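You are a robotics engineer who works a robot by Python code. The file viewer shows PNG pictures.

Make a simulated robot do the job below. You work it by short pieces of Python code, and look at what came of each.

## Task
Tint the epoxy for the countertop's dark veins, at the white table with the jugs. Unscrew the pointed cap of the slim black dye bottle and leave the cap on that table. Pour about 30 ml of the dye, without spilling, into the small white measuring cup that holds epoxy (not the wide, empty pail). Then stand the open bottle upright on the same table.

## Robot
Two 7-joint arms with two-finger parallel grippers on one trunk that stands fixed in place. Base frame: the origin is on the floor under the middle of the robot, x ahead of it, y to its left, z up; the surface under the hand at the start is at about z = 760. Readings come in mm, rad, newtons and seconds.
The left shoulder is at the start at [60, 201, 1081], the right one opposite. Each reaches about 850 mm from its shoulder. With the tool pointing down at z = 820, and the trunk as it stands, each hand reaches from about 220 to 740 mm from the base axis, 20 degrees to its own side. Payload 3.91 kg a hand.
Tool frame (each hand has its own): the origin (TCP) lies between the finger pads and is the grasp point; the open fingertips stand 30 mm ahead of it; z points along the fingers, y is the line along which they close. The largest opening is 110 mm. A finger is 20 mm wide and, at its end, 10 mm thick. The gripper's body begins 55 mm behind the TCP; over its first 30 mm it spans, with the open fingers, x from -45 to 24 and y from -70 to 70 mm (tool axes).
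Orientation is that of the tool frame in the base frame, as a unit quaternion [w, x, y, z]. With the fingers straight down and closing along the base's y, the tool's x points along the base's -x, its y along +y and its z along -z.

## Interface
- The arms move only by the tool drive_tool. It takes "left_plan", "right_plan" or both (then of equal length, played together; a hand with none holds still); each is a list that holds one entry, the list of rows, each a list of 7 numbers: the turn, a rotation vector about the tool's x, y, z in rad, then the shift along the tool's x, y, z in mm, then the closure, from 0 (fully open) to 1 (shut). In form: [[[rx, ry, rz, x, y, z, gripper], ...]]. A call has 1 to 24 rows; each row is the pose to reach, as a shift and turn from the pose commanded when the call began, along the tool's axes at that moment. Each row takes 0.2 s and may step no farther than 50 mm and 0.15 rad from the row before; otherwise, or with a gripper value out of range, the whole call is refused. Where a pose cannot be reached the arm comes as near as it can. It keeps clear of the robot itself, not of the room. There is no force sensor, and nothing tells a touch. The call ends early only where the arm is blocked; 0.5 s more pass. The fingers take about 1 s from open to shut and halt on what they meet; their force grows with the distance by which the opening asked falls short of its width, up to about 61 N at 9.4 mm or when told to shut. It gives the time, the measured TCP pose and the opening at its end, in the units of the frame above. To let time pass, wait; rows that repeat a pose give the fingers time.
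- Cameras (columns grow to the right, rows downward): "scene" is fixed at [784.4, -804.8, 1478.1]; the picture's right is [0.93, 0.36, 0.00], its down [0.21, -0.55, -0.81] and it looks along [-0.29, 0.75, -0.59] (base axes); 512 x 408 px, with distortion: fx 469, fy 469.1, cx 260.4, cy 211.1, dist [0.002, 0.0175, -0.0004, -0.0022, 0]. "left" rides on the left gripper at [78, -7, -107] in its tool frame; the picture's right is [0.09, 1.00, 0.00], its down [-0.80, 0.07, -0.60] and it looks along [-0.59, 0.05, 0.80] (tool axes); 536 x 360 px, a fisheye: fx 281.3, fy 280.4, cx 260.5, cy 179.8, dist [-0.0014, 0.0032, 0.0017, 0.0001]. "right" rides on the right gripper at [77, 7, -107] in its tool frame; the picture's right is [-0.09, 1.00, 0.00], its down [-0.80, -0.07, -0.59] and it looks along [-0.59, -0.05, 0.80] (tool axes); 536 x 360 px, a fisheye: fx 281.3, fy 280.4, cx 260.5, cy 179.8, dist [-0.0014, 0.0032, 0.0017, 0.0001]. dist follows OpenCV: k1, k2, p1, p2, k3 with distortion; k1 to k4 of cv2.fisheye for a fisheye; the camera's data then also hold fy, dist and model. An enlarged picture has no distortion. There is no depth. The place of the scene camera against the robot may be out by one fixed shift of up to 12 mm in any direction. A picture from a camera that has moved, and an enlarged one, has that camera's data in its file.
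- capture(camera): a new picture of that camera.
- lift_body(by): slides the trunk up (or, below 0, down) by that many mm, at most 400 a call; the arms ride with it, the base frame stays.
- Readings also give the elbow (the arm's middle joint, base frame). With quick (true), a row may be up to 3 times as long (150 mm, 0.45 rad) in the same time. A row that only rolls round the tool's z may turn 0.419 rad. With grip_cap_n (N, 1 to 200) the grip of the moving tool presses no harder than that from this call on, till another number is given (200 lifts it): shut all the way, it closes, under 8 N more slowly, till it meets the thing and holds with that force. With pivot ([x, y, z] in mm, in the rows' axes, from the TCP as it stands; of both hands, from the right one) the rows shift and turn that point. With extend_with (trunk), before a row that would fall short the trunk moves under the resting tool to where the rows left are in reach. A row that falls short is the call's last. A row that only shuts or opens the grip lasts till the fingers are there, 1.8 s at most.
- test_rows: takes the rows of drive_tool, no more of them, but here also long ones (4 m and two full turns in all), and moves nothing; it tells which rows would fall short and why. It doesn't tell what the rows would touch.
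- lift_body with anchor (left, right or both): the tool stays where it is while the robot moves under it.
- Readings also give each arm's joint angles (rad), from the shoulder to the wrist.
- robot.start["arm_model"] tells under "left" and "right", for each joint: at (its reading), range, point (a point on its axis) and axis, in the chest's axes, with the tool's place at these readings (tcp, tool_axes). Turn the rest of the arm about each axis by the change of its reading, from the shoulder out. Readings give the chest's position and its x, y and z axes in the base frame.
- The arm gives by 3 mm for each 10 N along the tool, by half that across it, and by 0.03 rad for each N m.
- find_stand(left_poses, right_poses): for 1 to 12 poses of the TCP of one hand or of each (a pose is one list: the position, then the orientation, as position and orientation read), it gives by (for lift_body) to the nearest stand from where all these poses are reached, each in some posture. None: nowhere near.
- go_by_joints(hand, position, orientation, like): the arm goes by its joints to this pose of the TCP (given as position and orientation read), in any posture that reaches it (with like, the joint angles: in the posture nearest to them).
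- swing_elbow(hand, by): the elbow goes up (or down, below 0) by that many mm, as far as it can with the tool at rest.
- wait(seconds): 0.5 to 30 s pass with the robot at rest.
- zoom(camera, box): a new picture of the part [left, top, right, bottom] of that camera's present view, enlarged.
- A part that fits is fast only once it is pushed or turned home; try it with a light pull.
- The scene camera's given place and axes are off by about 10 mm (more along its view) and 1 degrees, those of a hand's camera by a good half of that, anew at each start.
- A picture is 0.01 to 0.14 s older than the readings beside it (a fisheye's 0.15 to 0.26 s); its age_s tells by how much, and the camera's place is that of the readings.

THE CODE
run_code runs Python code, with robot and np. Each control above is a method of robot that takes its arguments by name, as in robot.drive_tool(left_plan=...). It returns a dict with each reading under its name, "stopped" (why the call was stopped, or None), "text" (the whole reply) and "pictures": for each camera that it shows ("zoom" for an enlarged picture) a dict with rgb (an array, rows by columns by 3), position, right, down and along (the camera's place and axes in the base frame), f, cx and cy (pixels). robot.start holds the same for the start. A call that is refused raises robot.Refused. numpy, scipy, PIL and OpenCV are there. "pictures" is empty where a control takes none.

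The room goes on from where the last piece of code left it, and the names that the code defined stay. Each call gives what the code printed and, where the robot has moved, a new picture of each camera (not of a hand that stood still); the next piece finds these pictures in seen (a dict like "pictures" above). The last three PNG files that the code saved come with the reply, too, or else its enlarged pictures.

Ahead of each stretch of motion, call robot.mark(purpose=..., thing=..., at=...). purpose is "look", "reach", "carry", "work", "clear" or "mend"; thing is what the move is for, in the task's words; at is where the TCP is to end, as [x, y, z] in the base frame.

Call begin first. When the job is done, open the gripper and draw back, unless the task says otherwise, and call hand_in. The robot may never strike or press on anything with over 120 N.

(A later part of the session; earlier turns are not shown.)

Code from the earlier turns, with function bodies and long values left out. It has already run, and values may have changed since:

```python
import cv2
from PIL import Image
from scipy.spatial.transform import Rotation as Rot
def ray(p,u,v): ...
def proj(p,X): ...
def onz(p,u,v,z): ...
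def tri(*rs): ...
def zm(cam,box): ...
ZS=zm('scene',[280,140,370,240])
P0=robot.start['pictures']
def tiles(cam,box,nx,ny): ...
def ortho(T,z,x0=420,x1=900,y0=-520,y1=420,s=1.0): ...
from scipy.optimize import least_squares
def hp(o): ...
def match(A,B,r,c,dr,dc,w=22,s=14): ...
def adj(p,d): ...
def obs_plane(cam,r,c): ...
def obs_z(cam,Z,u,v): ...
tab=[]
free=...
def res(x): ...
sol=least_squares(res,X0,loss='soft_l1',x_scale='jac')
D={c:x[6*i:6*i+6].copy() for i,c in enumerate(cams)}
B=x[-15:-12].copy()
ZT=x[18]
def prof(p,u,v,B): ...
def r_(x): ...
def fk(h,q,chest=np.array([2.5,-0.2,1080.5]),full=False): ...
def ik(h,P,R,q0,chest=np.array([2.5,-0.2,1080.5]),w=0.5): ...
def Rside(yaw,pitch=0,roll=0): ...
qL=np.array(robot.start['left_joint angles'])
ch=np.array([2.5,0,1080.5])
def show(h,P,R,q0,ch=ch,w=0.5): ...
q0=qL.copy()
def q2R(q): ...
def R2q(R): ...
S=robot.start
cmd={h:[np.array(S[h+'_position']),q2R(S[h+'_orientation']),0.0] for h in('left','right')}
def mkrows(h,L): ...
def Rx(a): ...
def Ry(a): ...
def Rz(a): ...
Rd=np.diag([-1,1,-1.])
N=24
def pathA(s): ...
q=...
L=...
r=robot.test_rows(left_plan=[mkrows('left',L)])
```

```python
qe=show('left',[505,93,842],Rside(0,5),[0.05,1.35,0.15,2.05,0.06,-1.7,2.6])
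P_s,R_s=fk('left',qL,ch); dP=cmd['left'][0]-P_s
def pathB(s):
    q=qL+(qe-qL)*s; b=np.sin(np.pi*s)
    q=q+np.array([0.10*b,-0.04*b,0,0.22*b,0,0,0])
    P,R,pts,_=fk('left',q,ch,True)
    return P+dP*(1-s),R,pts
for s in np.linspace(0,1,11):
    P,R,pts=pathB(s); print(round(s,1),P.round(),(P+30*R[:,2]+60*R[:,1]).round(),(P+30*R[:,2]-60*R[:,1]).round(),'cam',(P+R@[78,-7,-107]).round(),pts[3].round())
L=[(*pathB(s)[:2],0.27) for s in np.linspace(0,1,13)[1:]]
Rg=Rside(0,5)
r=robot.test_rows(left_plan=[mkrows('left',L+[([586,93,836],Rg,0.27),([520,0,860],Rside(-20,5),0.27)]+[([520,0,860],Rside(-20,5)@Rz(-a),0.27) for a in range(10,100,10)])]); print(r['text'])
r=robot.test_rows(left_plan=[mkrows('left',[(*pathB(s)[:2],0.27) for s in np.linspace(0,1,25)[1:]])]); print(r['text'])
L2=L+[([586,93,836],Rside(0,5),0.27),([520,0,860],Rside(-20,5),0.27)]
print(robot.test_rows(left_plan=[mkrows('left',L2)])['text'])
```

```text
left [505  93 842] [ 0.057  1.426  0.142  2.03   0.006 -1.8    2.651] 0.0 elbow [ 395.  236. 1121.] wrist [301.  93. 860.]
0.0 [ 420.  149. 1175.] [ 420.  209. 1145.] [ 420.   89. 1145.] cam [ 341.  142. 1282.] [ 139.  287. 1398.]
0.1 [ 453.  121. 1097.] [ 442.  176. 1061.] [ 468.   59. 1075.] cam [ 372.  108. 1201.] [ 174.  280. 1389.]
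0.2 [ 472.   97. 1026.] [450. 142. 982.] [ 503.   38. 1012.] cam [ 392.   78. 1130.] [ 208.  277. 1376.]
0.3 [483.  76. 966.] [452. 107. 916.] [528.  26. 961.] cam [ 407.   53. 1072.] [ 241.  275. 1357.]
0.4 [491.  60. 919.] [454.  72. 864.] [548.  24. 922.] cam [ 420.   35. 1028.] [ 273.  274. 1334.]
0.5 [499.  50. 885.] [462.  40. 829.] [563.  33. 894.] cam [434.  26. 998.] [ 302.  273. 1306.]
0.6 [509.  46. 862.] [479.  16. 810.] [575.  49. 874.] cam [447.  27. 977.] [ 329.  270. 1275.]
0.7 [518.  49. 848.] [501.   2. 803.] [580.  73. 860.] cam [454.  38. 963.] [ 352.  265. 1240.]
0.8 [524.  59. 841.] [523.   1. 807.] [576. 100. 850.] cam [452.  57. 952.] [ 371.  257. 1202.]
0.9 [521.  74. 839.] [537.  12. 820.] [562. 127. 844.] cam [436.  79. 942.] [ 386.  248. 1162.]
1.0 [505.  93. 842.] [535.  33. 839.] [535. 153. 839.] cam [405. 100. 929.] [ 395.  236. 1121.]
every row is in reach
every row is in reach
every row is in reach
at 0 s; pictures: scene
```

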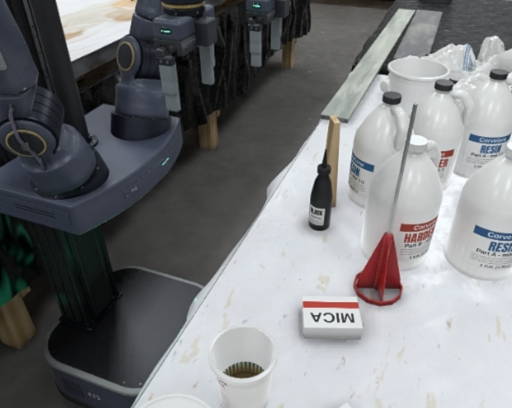

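```python
qe=show('left',[495,93,845],Rside(0,8),[0.05,1.35,0.15,2.05,0.06,-1.7,2.6])
SS=np.linspace(0,1,21)
def qpath(c,s):
    c=c.reshape(2,7); return qL+(qe-qL)*s+c[0]*np.sin(np.pi*s)+c[1]*np.sin(2*np.pi*s)
Pa,Pb=P_s,fk('left',qe,ch)[0]
def cost(c):
    r=list(c*np.array([60,30,60,30,200,30,30]*2))
    for s in SS:
        P,R=fk('left',qpath(c,s),ch); u=(Pb-Pa)/np.linalg.norm(Pb-Pa); d=P-Pa; d=d-(d@u)*u
        r+=list(d*0.04)
        for sg in(-1,1):
            F=P+30*R[:,2]+sg*55*R[:,1]; r+=[max(0,F[0]-527),max(0,830-F[2])]
    return np.array(r)
c=least_squares(cost,np.zeros(14)).x; cA=c.copy()
def pathB(s):
    P,R,pts,_=fk('left',qpath(cA,s),ch,True); return P+dP*(1-s),R,pts
for s in np.linspace(0,1,11):
    P,R,pts=pathB(s); print(round(s,1),qpath(cA,s),P.round(),(P+30*R[:,2]+55*R[:,1]).round(),(P+30*R[:,2]-55*R[:,1]).round(),'cam',(P+R@[78,-7,-107]).round(),pts[3].round())
L=[(*pathB(s)[:2],0.27) for s in np.linspace(0,1,13)[1:]]
L+=[([586,93,836],Rside(0,5),0.27),([520,0,860],Rside(-20,5),0.27),([520,0,860],Rside(-20,5),0.27),([560,-140,930],Rside(-20,5,0),0.27),([600,-280,930],Rside(-20,5,20),0.27),([631,-312,900],Rside(-20,5,60),0.27),([631,-312,925],Rside(-20,5,105),0.27),([600,-280,930],Rside(-20,5,20),0.27),([540,-270,836],Rside(-30,5,0),0.27)]
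LR=[([411,-174,1207],Rd,0)]*14+[([430,-430,1150],Rd,0)]*7
print(robot.test_rows(left_plan=[mkrows('left',L)],right_plan=[mkrows('right',LR)])['text'])
```

```text
left [495  93 845] [ 0.058  1.397  0.163  2.083  0.041 -1.779  2.64 ] 0.0 elbow [ 393.  240. 1130.] wrist [292.  93. 873.]
0.0 [-0.342  0.251  0.072  1.531 -0.339  1.51   0.459] [ 420.  149. 1175.] [ 420.  204. 1145.] [ 420.   94. 1145.] cam [ 341.  142. 1282.] [ 139.  287. 1398.]
0.1 [-0.289  0.351  0.064  1.601 -0.302  1.269  0.661] [ 450.  128. 1112.] [ 440.  179. 1078.] [ 463.   72. 1087.] cam [ 372.  113. 1218.] [ 172.  279. 1390.]
0.2 [-0.236  0.448  0.058  1.691 -0.265  0.996  0.871] [ 471.  108. 1048.] [ 449.  151. 1008.] [ 497.   54. 1028.] cam [ 395.   85. 1154.] [ 203.  274. 1379.]
0.3 [-0.185  0.54   0.058  1.809 -0.227  0.672  1.093] [479.  87. 984.] [449. 118. 939.] [518.  40. 972.] cam [ 407.   59. 1093.] [ 231.  271. 1364.]
0.4 [-0.136  0.629  0.064  1.949 -0.188  0.296  1.328] [475.  67. 931.] [440.  80. 881.] [527.  32. 927.] cam [ 410.   38. 1042.] [ 258.  270. 1347.]
0.5 [-0.091  0.721  0.076  2.091 -0.148 -0.113  1.569] [467.  53. 895.] [432.  45. 844.] [527.  35. 898.] cam [ 406.   28. 1010.] [ 283.  270. 1327.]
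0.6 [-0.051  0.823  0.092  2.205 -0.109 -0.524  1.808] [461.  49. 878.] [433.  21. 830.] [523.  51. 886.] cam [402.  31. 996.] [ 308.  268. 1301.]
0.7 [-0.016  0.942  0.11   2.265 -0.07  -0.906  2.037] [463.  55. 873.] [449.  10. 832.] [522.  76. 881.] cam [402.  46. 990.] [ 334.  265. 1270.]
0.8 [ 0.012  1.079  0.128  2.258 -0.032 -1.239  2.251] [475.  66. 869.] [476.  11. 839.] [525. 103. 875.] cam [405.  66. 982.] [ 359.  260. 1230.]
0.9 [ 0.036  1.233  0.146  2.189  0.004 -1.524  2.45 ] [489.  79. 860.] [505.  22. 842.] [528. 127. 861.] cam [407.  85. 965.] [ 379.  251. 1183.]
1.0 [ 0.058  1.397  0.163  2.083  0.041 -1.779  2.64 ] [495.  93. 845.] [525.  38. 841.] [525. 148. 841.] cam [400. 100. 937.] [ 393.  240. 1130.]
every row is in reach
at 0 s; pictures: scene
```

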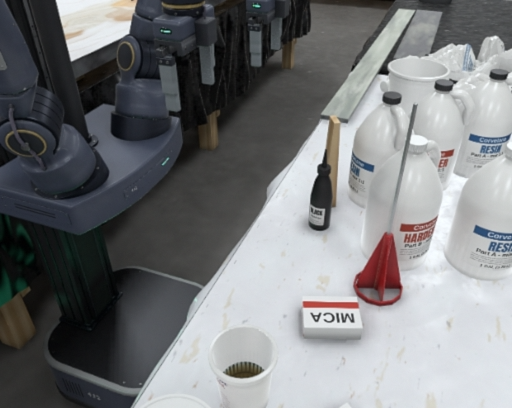

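```python
from scipy.spatial.transform import Slerp
last=dict(robot.start)
def resample(fs,mm=40,rad=0.14,ease=True,nmin=1):
    # fs: dict hand -> f(s)->(P,R,g); equal-effort rows shared by both hands
    ss=np.linspace(0,1,201); ef=np.zeros(200)
    for h,f in fs.items():
        T=[f(s) for s in ss]
        e=[max(np.linalg.norm(np.array(b[0])-a[0])/mm,np.linalg.norm(Rot.from_matrix(a[1].T@b[1]).as_rotvec())/rad) for a,b in zip(T[:-1],T[1:])]
        ef=np.maximum(ef,e)
    cum=np.concatenate([[0],np.cumsum(ef+1e-9)]); 
    n=max(nmin,int(np.ceil(cum[-1]+(1.0 if ease else 0))))
    w=np.ones(n)
    if ease and n>2: w[0]=w[-1]=0.5
    t=np.cumsum(w)/w.sum()*cum[-1]
    return {h:[f(s) for s in np.interp(t,cum,ss)] for h,f in fs.items()}
def play(Ls,test=False,**kw):
    global last
    n=len(next(iter(Ls.values())))
    if test:
        idx=np.unique(np.round(np.linspace(0,n-1,min(n,24))).astype(int))
        return robot.test_rows(**{h+'_plan':[mkrows(h,[L[i] for i in idx])] for h,L in Ls.items()})['text'].split('\n')[0]
    k=int(np.ceil(n/24)); cuts=np.round(np.linspace(0,n,k+1)).astype(int)
    for a,b in zip(cuts[:-1],cuts[1:]):
        r=robot.drive_tool(**{h+'_plan':[mkrows(h,L[a:b])] for h,L in Ls.items()},**kw)
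        for h,L in Ls.items(): cmd[h]=[np.array(L[b-1][0],float),L[b-1][1],L[b-1][2]]
        last.update(r)
        if r['stopped'] or 'short' in r['text']: print('!!',r['text']); return r
    return r
def status(hs=('left','right')):
    for h in hs:
        P=np.array(last[h+'_position']); R=q2R(last[h+'_orientation'])
        print(h,P,'err',P-cmd[h][0],Rot.from_matrix(R@cmd[h][1].T).as_rotvec(),'w',last[h+'_width'],'q',last[h+'_joint angles'],'elb',last[h+'_elbow'])
    print('t',last['clock'],'chest',last.get('chest position'))
Ls=resample({'left':lambda s:(*pathB(s)[:2],0.27*min(1,2*s))},mm=45,rad=0.148,ease=False)
print(len(Ls['left']),play(Ls,test=True))
robot.mark(purpose='reach',thing='black dye bottle',at=[586,93,836])
r=play(Ls); print(r['text']); status()
```

```text
22 every row is in reach
clock: 5.5
left_position: [495.5, 91.1, 843.8]
left_orientation: [0.001, 0.755, 0.0, 0.656]
left_width: 80.8
left_joint angles: [0.51, 1.564, 0.543, 2.087, -0.316, -1.705, 2.114]
left_elbow: [357.0, 357.2, 1025.3]
right_position: [410.9, -173.3, 1206.8]
right_orientation: [-0.001, 0.0, 1.0, 0.0]
right_width: 109.8
right_joint angles: [-0.482, 0.194, -0.119, 1.47, -0.304, 1.607, 0.374]
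right_elbow: [116.4, -285.4, 1403.7]
left joints allow a turn about the tool's z of: [5.934, -1.571]
trunk travel left (down, up): [-525.0, 65.0]
chest position: [1.3, 0.2, 1079.0]
chest axes: [[1.0, 0.0, -0.0018], [0.0, 1.0, 0.0], [0.0018, 0.0, 1.0]]
left [495.5  91.1 843.8] err [ 0.5 -1.9 -1.2] [-0.002  0.    -0.001] w 80.8 q [0.51, 1.564, 0.543, 2.087, -0.316, -1.705, 2.114] elb [357.0, 357.2, 1025.3]
right [ 410.9 -173.3 1206.8] err [-0.2  0.5 -0.1] [0. 0. 0.] w 109.8 q [-0.482, 0.194, -0.119, 1.47, -0.304, 1.607, 0.374] elb [116.4, -285.4, 1403.7]
t 5.5 chest [1.3, 0.2, 1079.0]
at 6 s; pictures: scene, left
```

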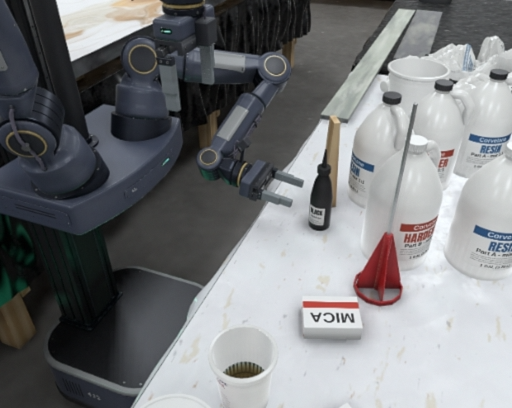

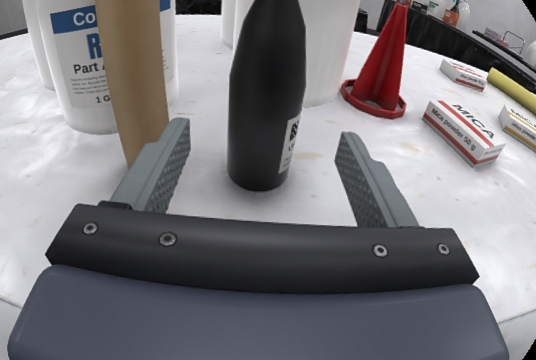

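```python
Rt0={h:q2R(S[h+'_orientation']) for h in('left','right')}
Dt={h:np.concatenate([Rt0[h].T@D[h][:3],Rt0[h].T@D[h][3:]]) for h in('left','right')}
def cal(p,cam,Rt=None):
    if cam=='scene': return adj(p,D['scene'])
    if Rt is None: Rt=q2R(last[cam+'_orientation'])
    return adj(p,np.concatenate([Rt@Dt[cam][:3],Rt@Dt[cam][3:]]))
A1=zm('left',[150,0,370,210]); A2=zm('scene',[230,150,350,240]); 
RA=q2R(last['left_orientation']); PA=np.array(last['left_position']); LA=seen['left']
a1=cal(A1,'left')
im=A1['rgb'].copy()
def dot(im,uv,c=(255,0,0)):
    for u,v in np.atleast_2d(uv): cv2.circle(im,(int(round(u*16)),int(round(v*16))),20,c,-1,cv2.LINE_AA,4)
th=np.linspace(0,2*np.pi,40)
def ring(C,r,z): return np.stack([C[0]+r*np.cos(th),C[1]+r*np.sin(th),np.full(len(th),z)],1)
dot(im,proj(a1,ring(B,26.3,ZT))); dot(im,proj(a1,ring(B,26.3,ZT+85)),(0,255,0))
tips=[PA+RA@[x,y,30] for x in(-10,10) for y in(-40.4,40.4)]
dot(im,proj(a1,tips),(0,0,255)); Image.fromarray(im).save('a.png')
im=A2['rgb'].copy(); dot(im,proj(cal(A2,'scene'),tips),(0,0,255)); Image.fromarray(im).save('b.png')
```

```text
at 6 s; pictures: a.png, b.png
```

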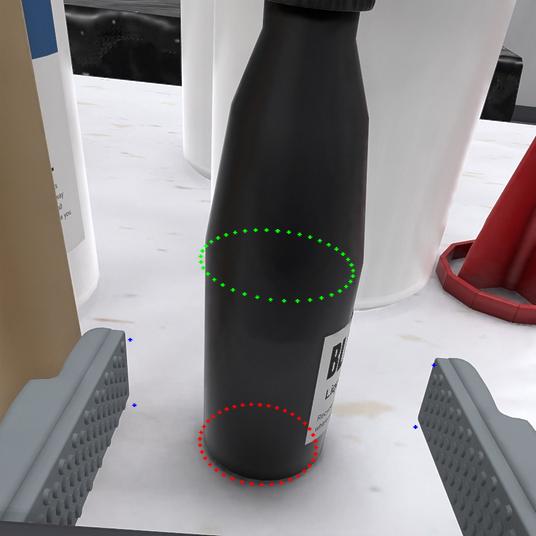

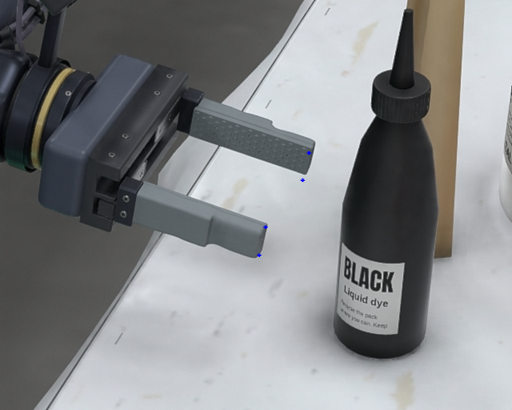

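```python
def edges_row(im,v,u0,u1,thr=110):
    g=im[v].astype(float).mean(1); 
    dark=np.where(g[u0:u1]<thr)[0]+u0
    a,b=dark[0],dark[-1]
    return a-(thr-g[a])/(g[a-1]-g[a]), b+(thr-g[b])/(g[b+1]-g[b])
a2=cal(A2,'scene')
obs=[]
for v in (285,300,320):
    l,r_=edges_row(A1['rgb'],v,180,400,130); obs+=[(a1,l,v,1),(a1,r_,v,-1)]
for v in (380,420): obs.append((a1,edges_row(A1['rgb'],v,180,400,120)[0],v,1))
for v in (230,): 
    obs.append((a2,edges_row(A2['rgb'],v,325,440,130)[0],v,1))
for v in (280,300,320):
    l,r_=edges_row(A2['rgb'],v,325,450,130); obs+=[(a2,r_,v,-1)]
def f(x): return [prof(p,u,v,x)[1]*sg-x[2] if False else (lambda o,d:(d[0]*(o[1]-x[1])-d[1]*(o[0]-x[0]))/np.hypot(d[0],d[1]))(*ray(p,u,v))*sg-x[2] for p,u,v,sg in obs]
s_=least_squares(f,[586,92,26]); print(s_.x,s_.fun)
print(onz(a1,262,480,ZT))
for uv in [(264,10),(356,20),(263,28),(357,45),(231,102),(369,120),(207,240),(363,265)]: print(uv,prof(a1,*uv,s_.x))
```

```text
code15:6: RuntimeWarning: divide by zero encountered in scalar divide
  return a-(thr-g[a])/(g[a-1]-g[a]), b+(thr-g[b])/(g[b+1]-g[b])
[586.515  90.525  26.672] [ 0.13   0.09   0.12   0.077  0.076  0.113 -0.057 -0.026 -0.303 -0.105 -0.192  0.077]
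[561.888  90.33  761.511]
(264, 10) [152.   12.4]
(356, 20) [152.3 -11.7]
(263, 28) [148.3  12.3]
(357, 45) [147.2 -13. ]
(231, 102) [130.9  20. ]
(369, 120) [130.6 -19.9]
(207, 240) [90.9 26.3]
(363, 265) [ 88.8 -27.1]
at 6 s; pictures: none, as the robot has not moved
```

```python
def line(h,P1,R1,g1=None,via=None):
    P0_,R0_,g0=cmd[h][0].copy(),cmd[h][1].copy(),cmd[h][2]; P1=np.array(P1,float)
    rv=Rot.from_matrix(R0_.T@R1).as_rotvec(); g1=g0 if g1 is None else g1
    pts=[P0_]+[np.array(v,float) for v in (via or [])]+[P1]
    def f(s):
        Q=pts
        while len(Q)>1: Q=[a*(1-s)+b*s for a,b in zip(Q[:-1],Q[1:])]
        return Q[0],R0_@Rot.from_rotvec(rv*s).as_matrix(),g0+(g1-g0)*s
    return f
B=np.array([586.5,90.5,ZT])
robot.mark(purpose='reach',thing='black dye bottle',at=[586.5,91,837])
Ls=resample({'left':line('left',[586.5,91.2,837.5],Rside(0,5))},mm=20)
r=play(Ls); status(['left'])
e=np.array(last['left_position'])-B
if abs(e[1])<2.0:
    r=play({'left':[(cmd['left'][0],cmd['left'][1],1.0)]},grip_cap_n=40); status(['left'])
A3=zm('scene',[270,140,370,240])
```

```text
left [586.1  91.2 836.9] err [-0.4  0.  -0.6] [-0.006  0.002  0.   ] w 80.8 q [0.464, 1.545, 0.586, 1.796, -0.297, -1.461, 2.18] elb [363.2, 345.9, 1034.0]
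t 7.2 chest [2.1, 0.3, 1077.4]
left [587.3  89.8 836.2] err [ 0.8 -1.4 -1.3] [-0.003 -0.001  0.   ] w 51.4 q [0.463, 1.546, 0.586, 1.794, -0.298, -1.463, 2.176] elb [361.0, 346.2, 1031.7]
t 8.7 chest [2.2, 0.3, 1077.4]
at 9 s; pictures: scene, left, 055_zoom.png
```

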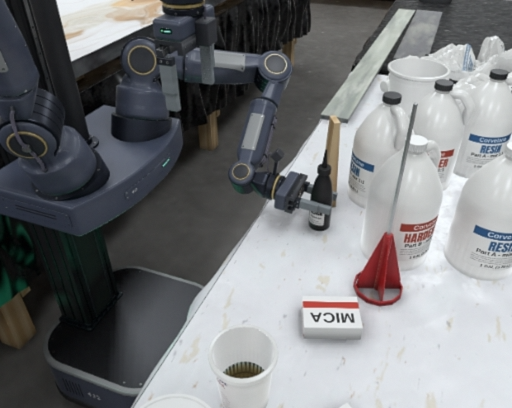

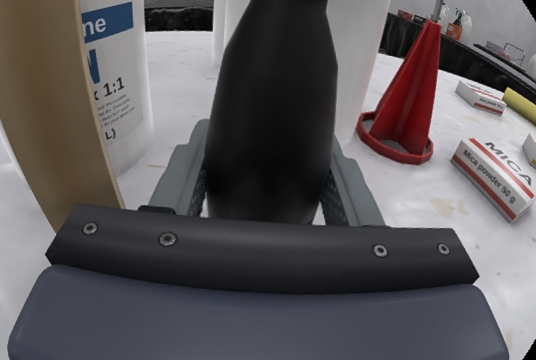

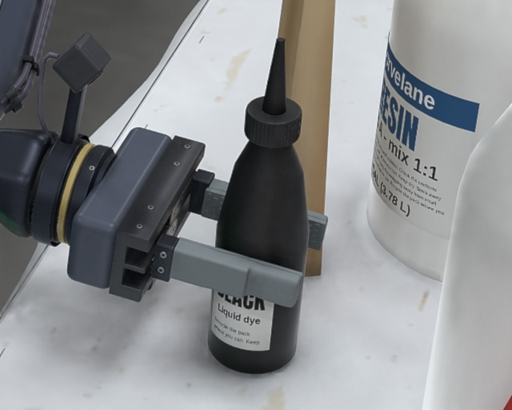

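```python
PG=np.array(last['left_position']); RG=q2R(last['left_orientation'])
bot_t=RG.T@(np.array([586.5,90.0,ZT])-PG); ax_t=RG.T@np.array([0,0,1.])
print('bottle base in tool',bot_t,ax_t)
for a in(-110,-120,-130):
    show('right',[520,0,1045],Rz(a)@Rd,[-0.7,0.6,-0.2,1.4,-0.3,1.3,2.6])
fl=line('left',[520,0,858],Rside(-20,5),via=[[584,86,862],[540,30,858]])
fr0=line('right',[520,0,1050],Rz(-120)@Rd,0.45,via=[[500,-30,1170]])
Ls=resample({'left':lambda s:fl(min(1,s*1.25)),'right':fr0},mm=35,rad=0.148)
print(len(Ls['left']),play(Ls,test=True))
```

```text
bottle base in tool [-74.479  -0.411   5.64 ] [ 0.996  0.003 -0.086]
right [ 520    0 1045] [-0.572  0.814 -0.139  1.241 -0.22   1.262  2.473] 0.0 elbow [ 267. -156. 1345.] wrist [ 520.    0. 1250.]
right [ 520    0 1045] [-0.593  0.816 -0.176  1.241 -0.193  1.258  2.63 ] 0.0 elbow [ 265. -152. 1346.] wrist [ 520.    0. 1250.]
right [ 520    0 1045] [-0.614  0.819 -0.214  1.241 -0.165  1.255  2.788] 0.0 elbow [ 262. -147. 1347.] wrist [ 520.    0. 1250.]
16 every row is in reach
at 9 s; pictures: scene
```

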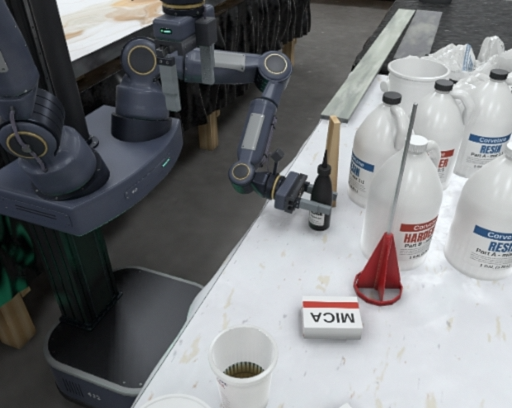

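```python
YR=-130
fr0=line('right',[520,0,1045],Rz(YR)@Rd,0.45,via=[[500,-30,1170]])
Ls=resample({'left':lambda s:fl(min(1,s*1.25)),'right':fr0},mm=35,rad=0.148)
t=play(Ls,test=True); print(t)
if 'every' in t:
    robot.mark(purpose='carry',thing='black dye bottle, to a free spot under the right hand',at=[520,0,858])
    r=play(Ls); print(r['text']); status()
    B1=zm('scene',[250,110,370,260]); B2=zm('right',[190,100,340,240])
```

```text
every row is in reach
clock: 13.1
left_position: [521.4, -0.2, 858.1]
left_orientation: [0.118, 0.726, -0.128, 0.665]
left_width: 52.3
left_joint angles: [0.389, 1.543, 0.548, 1.958, -0.442, -1.379, 2.15]
left_elbow: [373.2, 323.2, 1050.2]
right_position: [521.0, 2.6, 1046.0]
right_orientation: [0.0, 0.906, 0.422, -0.001]
right_width: 61.3
right_joint angles: [-0.757, 0.855, -0.469, 1.248, 0.028, 1.241, 2.67]
right_elbow: [244.0, -113.7, 1353.8]
left joints allow a turn about the tool's z of: [5.411, -1.571]
right joints allow a turn about the tool's z of: [0.873, -6.283]
trunk travel left (down, up): [-525.0, 65.0]
chest position: [2.1, -0.0, 1084.3]
chest axes: [[1.0, 0.0, -0.0025], [0.0, 1.0, -0.0005], [0.0025, 0.0005, 1.0]]
left [521.4  -0.2 858.1] err [ 1.4 -0.2  0.1] [-0.001  0.001 -0.001] w 52.3 q [0.389, 1.543, 0.548, 1.958, -0.442, -1.379, 2.15] elb [373.2, 323.2, 1050.2]
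right [ 521.     2.6 1046. ] err [1.  2.6 1. ] [-0.001  0.002 -0.001] w 61.3 q [-0.757, 0.855, -0.469, 1.248, 0.028, 1.241, 2.67] elb [244.0, -113.7, 1353.8]
t 13.1 chest [2.1, -0.0, 1084.3]
at 13 s; pictures: scene, right, left, 061_zoom.png, 062_zoom.png
```

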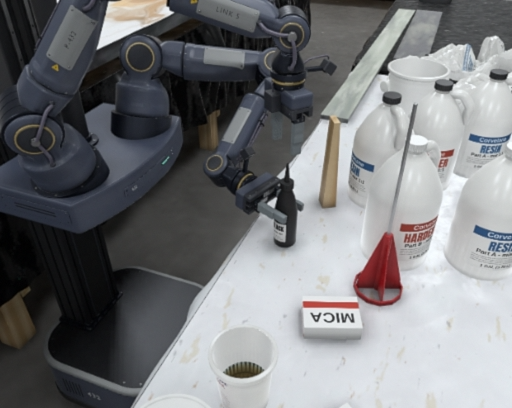

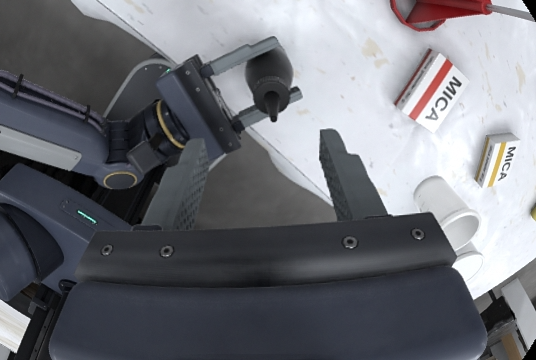

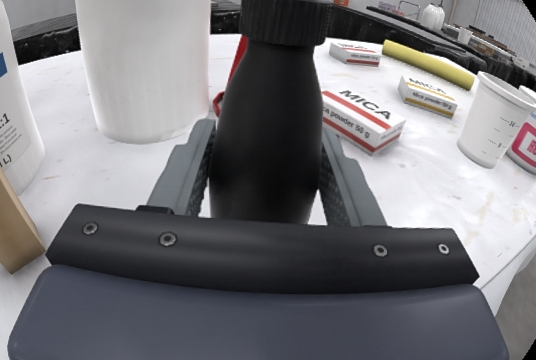

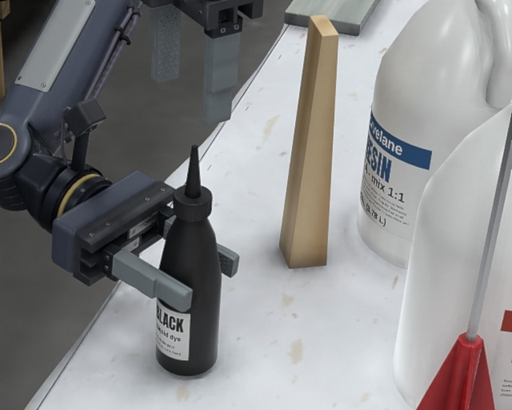

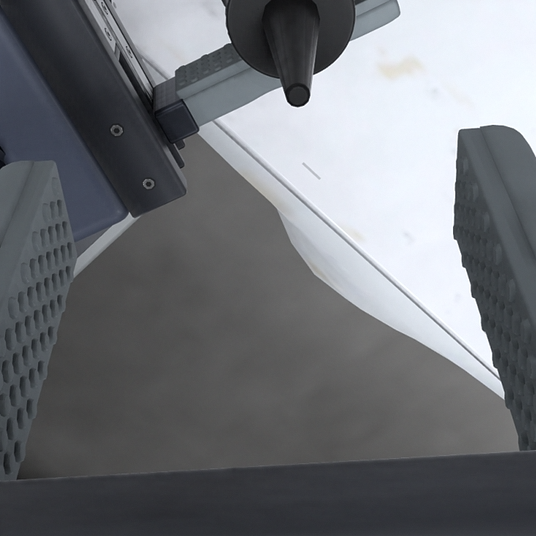

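```python
B3=zm('scene',[255,155,315,255]); B4=zm('right',[225,35,315,130]); B5=zm('left',[180,0,370,230])
b3,b4,b5=cal(B3,'scene'),cal(B4,'right'),cal(B5,'left')
PL=np.array(last['left_position']); RL=q2R(last['left_orientation'])
b1,b2=cal(B1,'scene'),cal(B2,'right')
print('tip',tri(ray(b1,194,146.5),ray(b2,298,95)))
print('expected tip',PL+RL@(bot_t+213.5*ax_t))
```

```text
tip (array([529.025,  -3.285, 978.764]), [1.1, 1.1])
expected tip [520.787  -0.019 996.912]
at 13 s; pictures: 064_zoom.png, 065_zoom.png, 066_zoom.png
```

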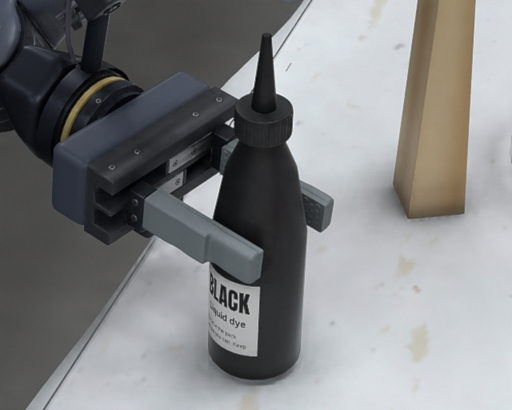

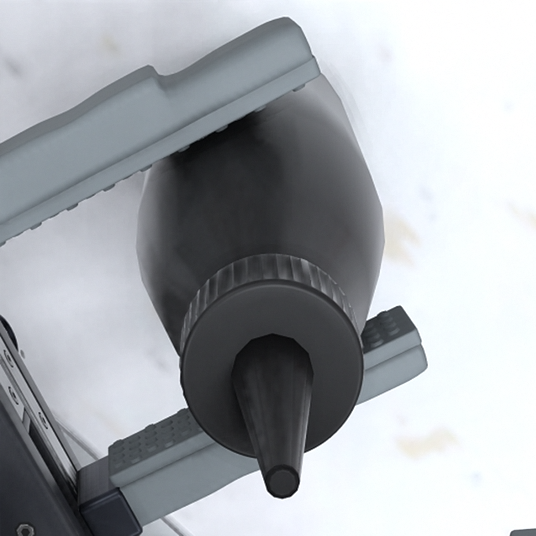

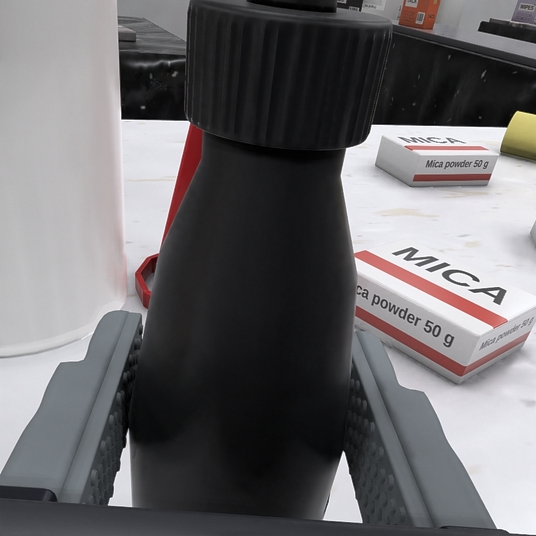

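```python
import os
print(sorted(os.listdir('.'))[-25:])
def sil(p,u,v,C,a):
    o,d=ray(p,u,v); n=np.cross(d,a); n/=np.linalg.norm(n)
    A_=np.array([d,-a]).T; t=np.linalg.lstsq(A_,C-o,rcond=None)[0]
    return t[1],(o-C)@n   # height along the axis, signed offset
def axis(x): a=np.array([x[3],x[4],1.]); return a/np.linalg.norm(a)
def circ(p,u,v,C,a,h):
    o,d=ray(p,u,v); X=o+d*((C+a*h-o)@a)/(d@a); return np.linalg.norm(X-C-a*h)
def f(x):
    C=x[:3]; a=axis(x); r=[]
    for p,u,v in((b3,266.5,35),(b4,284,482)):
        o,d=ray(p,u,v); r+=list(np.cross(C+a*213.5-o,d))
    for p,u,v,R_ in((b3,208.5,345,26.3),(b3,301,352,26.3),(b3,307,225,27),(b3,235,110,15.4),(b3,294,112,15.4),(b5,187,70,15.4),(b5,386,70,15.4),(b5,130,480,26.9),(b5,334,480,26.9)):
        r.append(abs(sil(p,u,v,C,a)[1])-R_)
    for u,v in((182,370),(363,372),(272,279),(320,445),(210,435)): r.append(circ(b4,u,v,C,a,169)-15.4)
    r.append(circ(b3,253,379,C,a,0)-24.5)
    return np.array(r)
s_=least_squares(f,[525,-2,765,0,0]); print(s_.x,s_.fun)
C=s_.x[:3]; a=axis(s_.x)
print('in tool',RL.T@(C-PL),RL.T@a)
for uv in[(188,122),(371,138),(190,0),(392,24),(202,158),(342,175),(160,252),(357,260)]: print(uv,np.round(sil(b5,*uv,C,a),1))
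a3=cal(A3,'scene'); print('tip at grasp',prof(a3,279.5,39.5,np.array([586.5,90])))
```

```text
['.link', '.mark', '.new', '.shown', 'a.png', 'b.png', 'now.json', 'ol.png', 'or.png', 'os.png', 'pics', 'printed.txt']
[528.288  -1.806 766.236   0.006  -0.01 ] [ 0.102  0.506  0.763  0.941 -0.84   0.032 -0.065  0.982 -0.995  0.256 -0.024  0.079  0.82  -0.463  0.935 -0.844 -0.313  0.107 -0.676 -1.202 -0.866]
in tool [-90.899  -0.955  15.018] [ 0.997  0.008 -0.078]
(188, 122) [151.4 -15. ]
(371, 138) [152.7  16.4]
(190, 0) [167.7 -15.4]
(392, 24) [168.   15.5]
(202, 158) [145.8 -12.2]
(342, 175) [146.2  13. ]
(160, 252) [128.4 -19.3]
(357, 260) [132.1  19.3]
tip at grasp [214.5   0.1]
at 13 s; pictures: none, as the robot has not moved
```

```python
capc=C+a*161.0; print(capc)
tg=np.array([capc[0]-0.5,capc[1]-1.0,951.0])
robot.mark(purpose='reach',thing='pointed cap of the dye bottle',at=[float(v) for v in tg])
Ls=resample({'left':line('left',cmd['left'][0],cmd['left'][1]),'right':line('right',tg,cmd['right'][1],0.53,via=[[tg[0],tg[1],1010]])},mm=20)
r=play(Ls,grip_cap_n=200); status()
C3=zm('scene',[255,155,315,255]); C4=zm('right',[195,100,335,240]); C5=zm('left',[180,0,370,230])
```

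```text
[529.265  -3.361 927.225]
left [521.4  -0.1 858. ] err [ 1.4 -0.1  0. ] [-0.002  0.004  0.001] w 52.4 q [0.389, 1.541, 0.55, 1.96, -0.44, -1.379, 2.152] elb [373.2, 323.2, 1050.2]
right [529.4  -4.3 951.1] err [0.635 0.061 0.1  ] [-0.004  0.003 -0.004] w 51.9 q [-0.688, 0.981, -0.454, 1.33, 0.058, 1.023, 2.634] elb [276.7, -100.7, 1323.3]
t 15.8 chest [2.1, -0.0, 1084.3]
at 16 s; pictures: scene, right, 068_zoom.png, 069_zoom.png, 070_zoom.png
```

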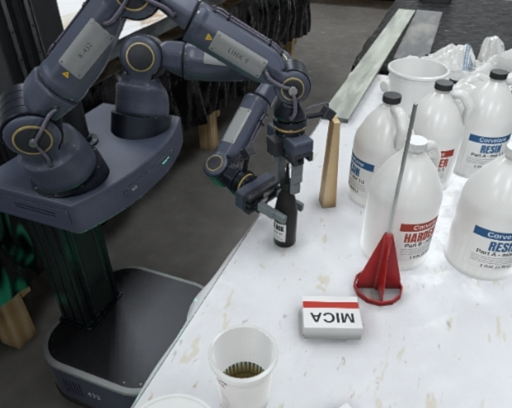

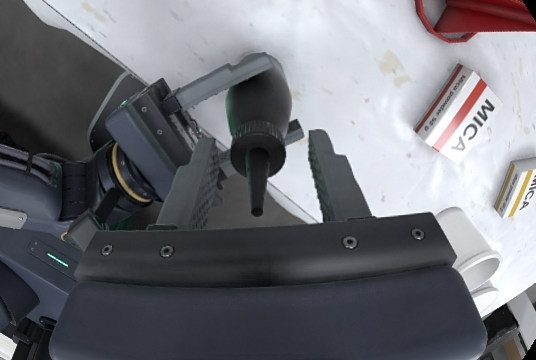

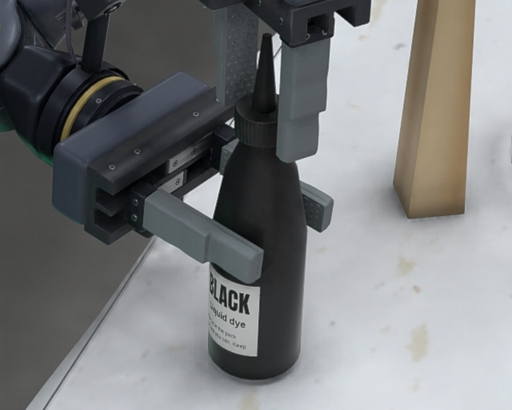

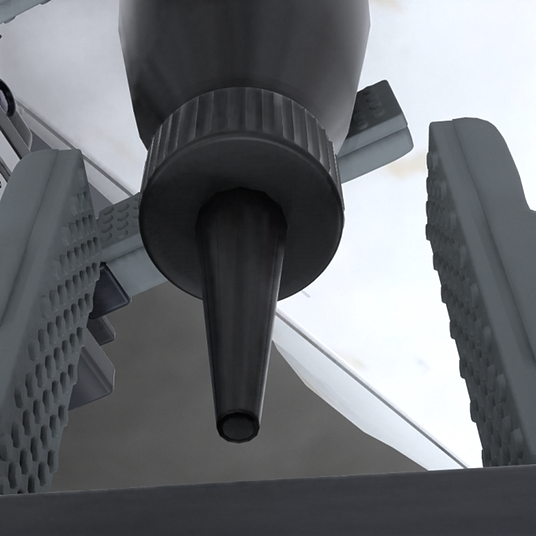

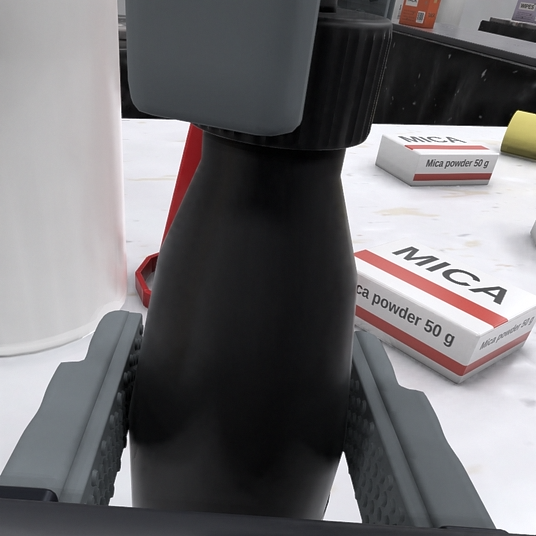

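```python
c3,c4,c5=cal(C3,'scene'),cal(C4,'right'),cal(C5,'left')
PR=np.array(last['right_position']); RR=q2R(last['right_orientation'])
w=last['right_width']/2
print('finger corners',proj(c4,[PR+RR@[x,y,30] for x in(10,-10) for y in(-w,w)]))
print('left cam finger',proj(c5,[PR+RR@[x,y,30] for x in(10,-10) for y in(-w-10,w+10)]))
print('scene finger',proj(c3,[PR+RR@[x,y,30] for x in(10,-10) for y in(-w-10,w+10)]))
def f2(x):
    C=x[:3]; a=axis(x); r=[]
    for p,u,v in((c3,266.5,35),(b4,284,482),(c4,238,426)):
        o,d=ray(p,u,v); r+=list(np.cross(C+a*x[5]-o,d))
    for p,u,v,R_ in((c3,208.5,345,26.4),(c3,301,352,26.4),(c3,307,225,26.6),(b3,235,110,x[6]),(b3,294,112,x[6]),(b5,187,70,x[6]),(b5,386,70,x[6]),(b5,130,480,26.6),(b5,334,480,26.6)):
        r.append(abs(sil(p,u,v,C,a)[1])-R_)
    for u,v in((182,370),(363,372),(272,279),(320,445),(210,435)): r.append(circ(b4,u,v,C,a,168)-x[6])
    for u,v in((140,218),(343,218),(242,131),(200,298),(281,299),(170,157),(315,158)): r.append(2*(circ(c4,u,v,C,a,168)-x[6]))
    r.append(circ(b3,253,379,C,a,0)-24.5)
    return np.array(r)
s_=least_squares(f2,[528,-2,766,0,0,213.5,15.4]); print(s_.x,s_.fun)
C=s_.x[:3]; a=axis(s_.x)
print('cap top in right tool',RR.T@(C+168*a-PR),'cap bottom',RR.T@(C+152*a-PR),'axis',RR.T@a)
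```

```text
finger corners [[ 57.181 145.67 ]
 [399.284 119.938]
 [ 81.008 254.936]
 [398.995 232.83 ]]
left cam finger [[128.68  140.284]
 [287.203  72.588]
 [279.548 171.385]
 [376.446  87.334]]
scene finger [[245.078  94.559]
 [315.819 160.206]
 [213.276 103.868]
 [282.938 170.508]]
[528.122  -1.053 764.84    0.014  -0.019 213.691  15.118] [ 1.79   1.617  1.701  1.72   0.891 -0.794  1.684 -1.326 -0.277 -0.051  0.821 -1.137  1.401 -0.651  0.804  1.052 -0.33   1.531  0.894 -1.175 -0.459  0.031  0.927 -1.876  1.044  0.517 -1.454  0.096
 -0.813  1.075 -1.993]
cap top in right tool [ 0.796  0.818 18.305] cap bottom [ 0.957  0.446 34.3  ] axis [-0.01   0.023 -1.   ]
at 16 s; pictures: none, as the robot has not moved
```

```python
PRb=np.array([521.0,2.6,1046.0]); RRb=q2R([0.0,0.906,0.422,-0.001])
def adjt(p,d,Rt): return adj(p,np.concatenate([Rt@d[:3],Rt@d[3:]]))
def resall(x,parts=False):
    ds,dl,dr=x[0:6],x[6:12],x[12:18]; zt=x[18]
    Cm={'scene':adj(P0['scene'],ds),'left':adjt(P0['left'],dl,Rt0['left']),'right':adjt(P0['right'],dr,Rt0['right'])}
    r=list(ds[:3]/9)+list(ds[3:]/0.01)+list(dl[:3]/3)+list(dl[3:]/0.006)+list(dr[:3]/3)+list(dr[3:]/0.006)+[(zt-760)/5]; k=19
    for o,_ in tab:
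        X=[x[k],x[k+1],zt]; k+=2
        for c,p,uv in o: r+=list((proj(Cm[c],X)[0]-uv)/0.5)
    for o in free:
        X=x[k:k+3]; k+=3
        for c,p,uv in o: r+=list((proj(Cm[c],X)[0]-uv)/0.5)
    y=x[k:]; C=y[:3]; a=axis(y); ht,rc,dw,fx,fz,rb,hc=y[5:12]; B0=np.array([y[12],y[13],zt]); up=np.array([0,0,1.])
    r+=[(dw-0.7)/1,(fx-9.5)/0.7,(fz-29.5)/0.7]
    r+=list((x[k-15:k-12]-(B0+ht*up))/0.7)
    n0=len(r)
    A1_,B5_=adjt(A1,dl,RA),adjt(B5,dl,RL); B2_,B4_,C4_=adjt(B2,dr,RRb),adjt(B4,dr,RRb),adjt(C4,dr,RR); C3_,A2_,ZS_=adj(C3,ds),adj(A2,ds),adj(ZS,ds)
    for p,P,R,w,uvs in((C4_,PR,RR,51.9,[(82,150),(430,123)]),(B2_,PRb,RRb,61.3,[(56,161),(459,129)]),(A1_,PA,RA,80.8,[(125,330),(437,358)]),(B5_,PL,RL,52.3,[(142,313),(356,333)])):
        for sg,uv in zip((-1,1),uvs): r+=list((proj(p,P+R@[fx,sg*(w/2+dw),fz])[0]-uv)/p['f']*155/0.4)
    r+=list((proj(C3_,PR+RR@[0,51.9/2+10,fz-1])[0]-(302,157))/4)
    n1=len(r)
    for p,u,v in((C3_,266.5,35),(B4_,284,482),(C4_,238,426)):
        o,d=ray(p,u,v); r+=list(np.cross(C+a*ht-o,d)/0.6)
    for p,u,v,R_ in((C3_,208.5,345,rb),(C3_,301,352,rb),(C3_,307,225,rb),(C3_,235,110,rc),(B5_,187,70,rc),(B5_,386,70,rc),(B5_,130,480,rb),(B5_,334,480,rb),(B4_,136,245,rb),(B4_,384,240,rb)):
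        r.append((abs(sil(p,u,v,C,a)[1])-R_)/0.5)
    for u,v in((182,370),(363,372),(272,279),(320,445),(210,435)): r.append((circ(B4_,u,v,C,a,hc)-rc)/0.6)
    for u,v in((140,218),(343,218),(242,131),(200,298),(281,299),(170,157),(315,158)): r.append((circ(C4_,u,v,C,a,hc)-rc)/0.4)
    r.append((sil(B5_,392,24,C,a)[0]-hc)/0.7); r.append((sil(ZS_,252,109,B0,up)[0]-hc)/1)
    for p,u,v,sg in obs:
        pp=A1_ if p is a1 else A2_
        r.append((abs(sil(pp,u,v,B0,up)[1])-rb)/0.5)
    r.append((circ(C3_,253,379,C,a,0)-circ(ZS_,232,373,B0,up,0))/0.6)
    r.append((circ(A1_,262,480,B0,up,0)-circ(ZS_,232,373,B0,up,0))/0.8)
    r=np.array(r)
    return (r[:n0],r[n0:n1],r[n1:]) if parts else r
x0=np.concatenate([D['scene'],Dt['left'],Dt['right'],sol.x[18:],[528,-2,765,0,0,213.5,15.4,0.7,9.5,29.5,26.5,168,586.5,90.5]])
sa=least_squares(resall,x0,loss='soft_l1',x_scale='jac',max_nfev=40)
x=sa.x; print(x[:18].reshape(3,6),x[18]); y=x[-14:]; print(y)
for p in resall(x,True)[1:]: print(np.round(p,1))
C=y[:3]; a=axis(y)
print('cap top in right tool',RR.T@(C+y[11]*a-PR),'cap bottom',RR.T@(C+(y[11]-16)*a-PR),'axis',RR.T@a)
print('base in left tool',RL.T@(C-PL),RL.T@a)
```

```text
[[ -1.891 -19.474   3.722  -0.001  -0.002   0.003]
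 [ -6.949  -1.692   2.776   0.004   0.006   0.   ]
 [  3.269  -1.064  -2.176  -0.001   0.006   0.   ]] 758.9295103091519
[527.72   -1.572 761.715  -0.001  -0.005 214.316  15.274   1.068   9.869  29.611  26.677 170.078 586.313  91.225]
[-2.9 -1.4 -0.1 -1.6  3.   1.4  0.3  1.3  1.4  2.3  3.8  0.9 -0.9 -0.4 -7.5 -2.4 -0.2  0.2]
[ 0.3  0.  -0.1  1.3  0.8 -0.6  0.3 -0.7  0.3  0.1  0.8 -0.5 -0.3  0.5  0.9  0.1  0.3 -0.2 -6.4  1.3 -1.9 -0.  -0.7  0.9 -1.7  0.8  0.  -0.7  0.4 -1.3  0.8  0.3 -0.   0.2  0.1  0.2  0.1  0.1  0.1
 -0.   0.1 -0.1 -0.1 -0.3  0.2 -0.2 -0.1]
cap top in right tool [ 0.278 -2.662 19.307] cap bottom [ 0.425 -2.7   35.307] axis [-0.009  0.002 -1.   ]
base in left tool [-95.456  -0.984  14.801] [ 0.996  0.006 -0.087]
at 16 s; pictures: none, as the robot has not moved
```

```python
D['scene']=x[0:6].copy(); Dt['left']=x[6:12].copy(); Dt['right']=x[12:18].copy(); ZT=x[18]; XC=x.copy()
Pc,Rc,_=cmd['right']; P1=Pc+Rc@np.array([0.3,-2.7,2.8])
r=play({'right':[(P1,Rc,0.62),(P1,Rc,1.0)]}); status()
print(r['text'])
E4=zm('right',[195,100,335,240]); E5=zm('left',[180,0,370,230])
ok=26<last['right_width']<32
if ok:
    robot.mark(purpose='work',thing='unscrew the pointed cap',at=[float(P1[0]),float(P1[1]),float(P1[2]+1.5)])
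    PU,RU=P1.copy(),Rc.copy()
    def turn(a): return (PU+np.array([0,0,3.0*a/360]),Rz(a)@RU,1.0)
    r=play({'right':[turn(a) for a in np.concatenate([[4],np.linspace(12,180,21)])]}); status()
    E6=zm('left',[180,0,370,230]); E3=zm('scene',[255,155,315,255])
```

```text
left [521.3   0.1 857.9] err [ 1.3  0.1 -0.1] [-0.003  0.002  0.002] w 52.4 q [0.391, 1.541, 0.55, 1.96, -0.44, -1.377, 2.152] elb [371.7, 326.0, 1050.9]
right [525.6  -2.1 950.2] err [-1.289  0.296  2.   ] [-0.    -0.004 -0.002] w 30.2 q [-0.696, 0.981, -0.456, 1.344, 0.058, 1.007, 2.641] elb [275.0, -94.9, 1323.3]
t 16.8 chest [2.1, -0.0, 1084.3]
clock: 16.8
left_position: [521.3, 0.1, 857.9]
left_orientation: [0.118, 0.727, -0.126, 0.665]
left_width: 52.4
left_joint angles: [0.391, 1.541, 0.55, 1.96, -0.44, -1.377, 2.152]
left_elbow: [371.7, 326.0, 1050.9]
right_position: [525.6, -2.1, 950.2]
right_orientation: [0.001, 0.907, 0.422, 0.002]
right_width: 30.2
right_joint angles: [-0.696, 0.981, -0.456, 1.344, 0.058, 1.007, 2.641]
right_elbow: [275.0, -94.9, 1323.3]
right joints allow a turn about the tool's z of: [0.873, -6.283]
trunk travel left (down, up): [-525.0, 65.0]
chest position: [2.1, -0.0, 1084.3]
chest axes: [[1.0, 0.0, -0.0025], [0.0, 1.0, -0.0005], [0.0025, 0.0005, 1.0]]
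left [520.5  -1.  857.4] err [ 0.5 -1.  -0.6] [ 0.004 -0.    -0.004] w 52.4 q [0.387, 1.536, 0.548, 1.963, -0.44, -1.379, 2.147] elb [373.6, 323.6, 1049.7]
right [525.5  -3.1 951.4] err [-1.389 -0.704  1.7  ] [-0.003 -0.008  0.005] w 30.2 q [-0.291, 0.935, 0.239, 1.347, -0.581, 1.105, -0.101] elb [320.6, -195.2, 1297.6]
t 21.8 chest [3.3, -0.4, 1081.2]
at 22 s; pictures: scene, right, left, 074_zoom.png, 076_zoom.png, 077_zoom.png
```

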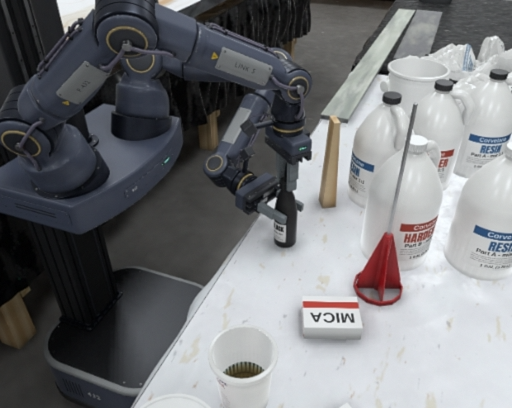

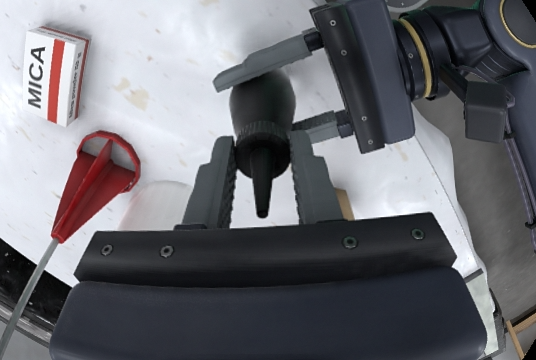

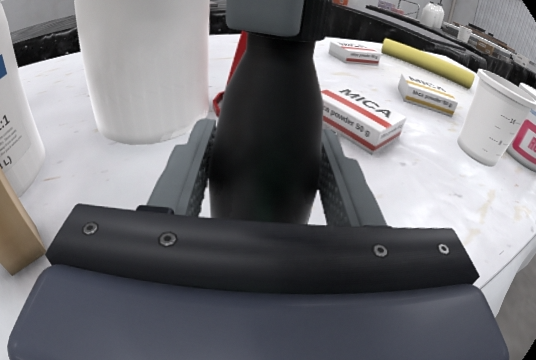

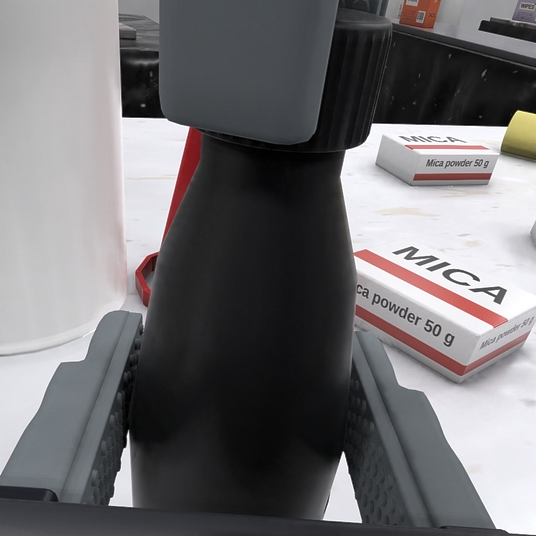

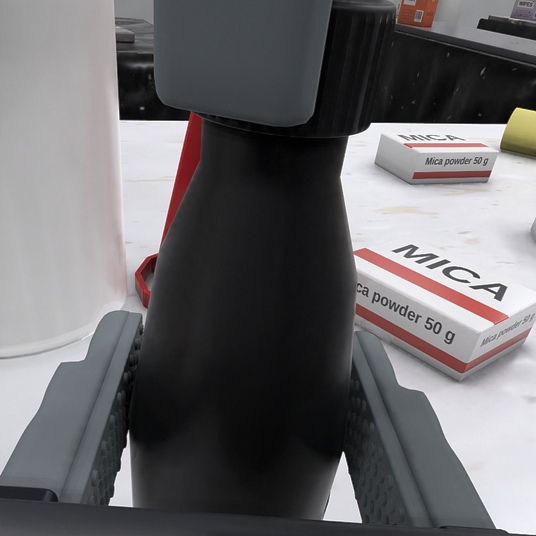

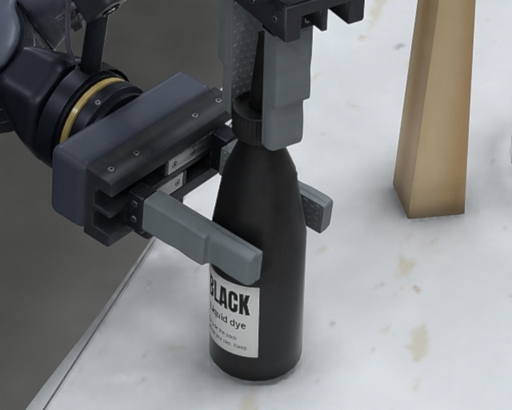

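```python
robot.mark(purpose='work',thing='unscrew the pointed cap',at=[float(PU[0]),float(PU[1]),float(PU[2]+7)])
def turn2(a): return (PU+np.array([-0.5,0,1.5+(a-180)/165*5.5]),Rz(a)@RU,1.0)
Ls={'right':[turn2(a) for a in np.linspace(180,345,21)[1:]]}
t=play(Ls,test=True); print(t)
if 'every' in t:
    r=play(Ls); status(); print([l for l in r['text'].split('\n') if 'allow' in l])
    E7=zm('left',[180,0,370,230]); E8=zm('scene',[255,155,315,255]); E9=zm('left',[230,0,340,70])
```

```text
every row is in reach
left [520.8   0.2 859.1] err [0.8 0.2 1.1] [-0.001 -0.005 -0.005] w 52.4 q [0.389, 1.534, 0.552, 1.963, -0.442, -1.377, 2.149] elb [374.2, 322.8, 1048.7]
right [524.1  -3.  957.3] err [-2.289 -0.604  2.1  ] [-0.002 -0.001  0.005] w 30.2 q [-0.017, 1.052, 0.75, 1.342, -0.983, 1.319, -2.773] elb [354.9, -254.4, 1238.2]
t 26.1 chest [3.4, -0.6, 1080.9]
["right joints allow a turn about the tool's z of: [6.283, -0.349]"]
at 26 s; pictures: scene, right, 081_zoom.png, 082_zoom.png, 083_zoom.png
```

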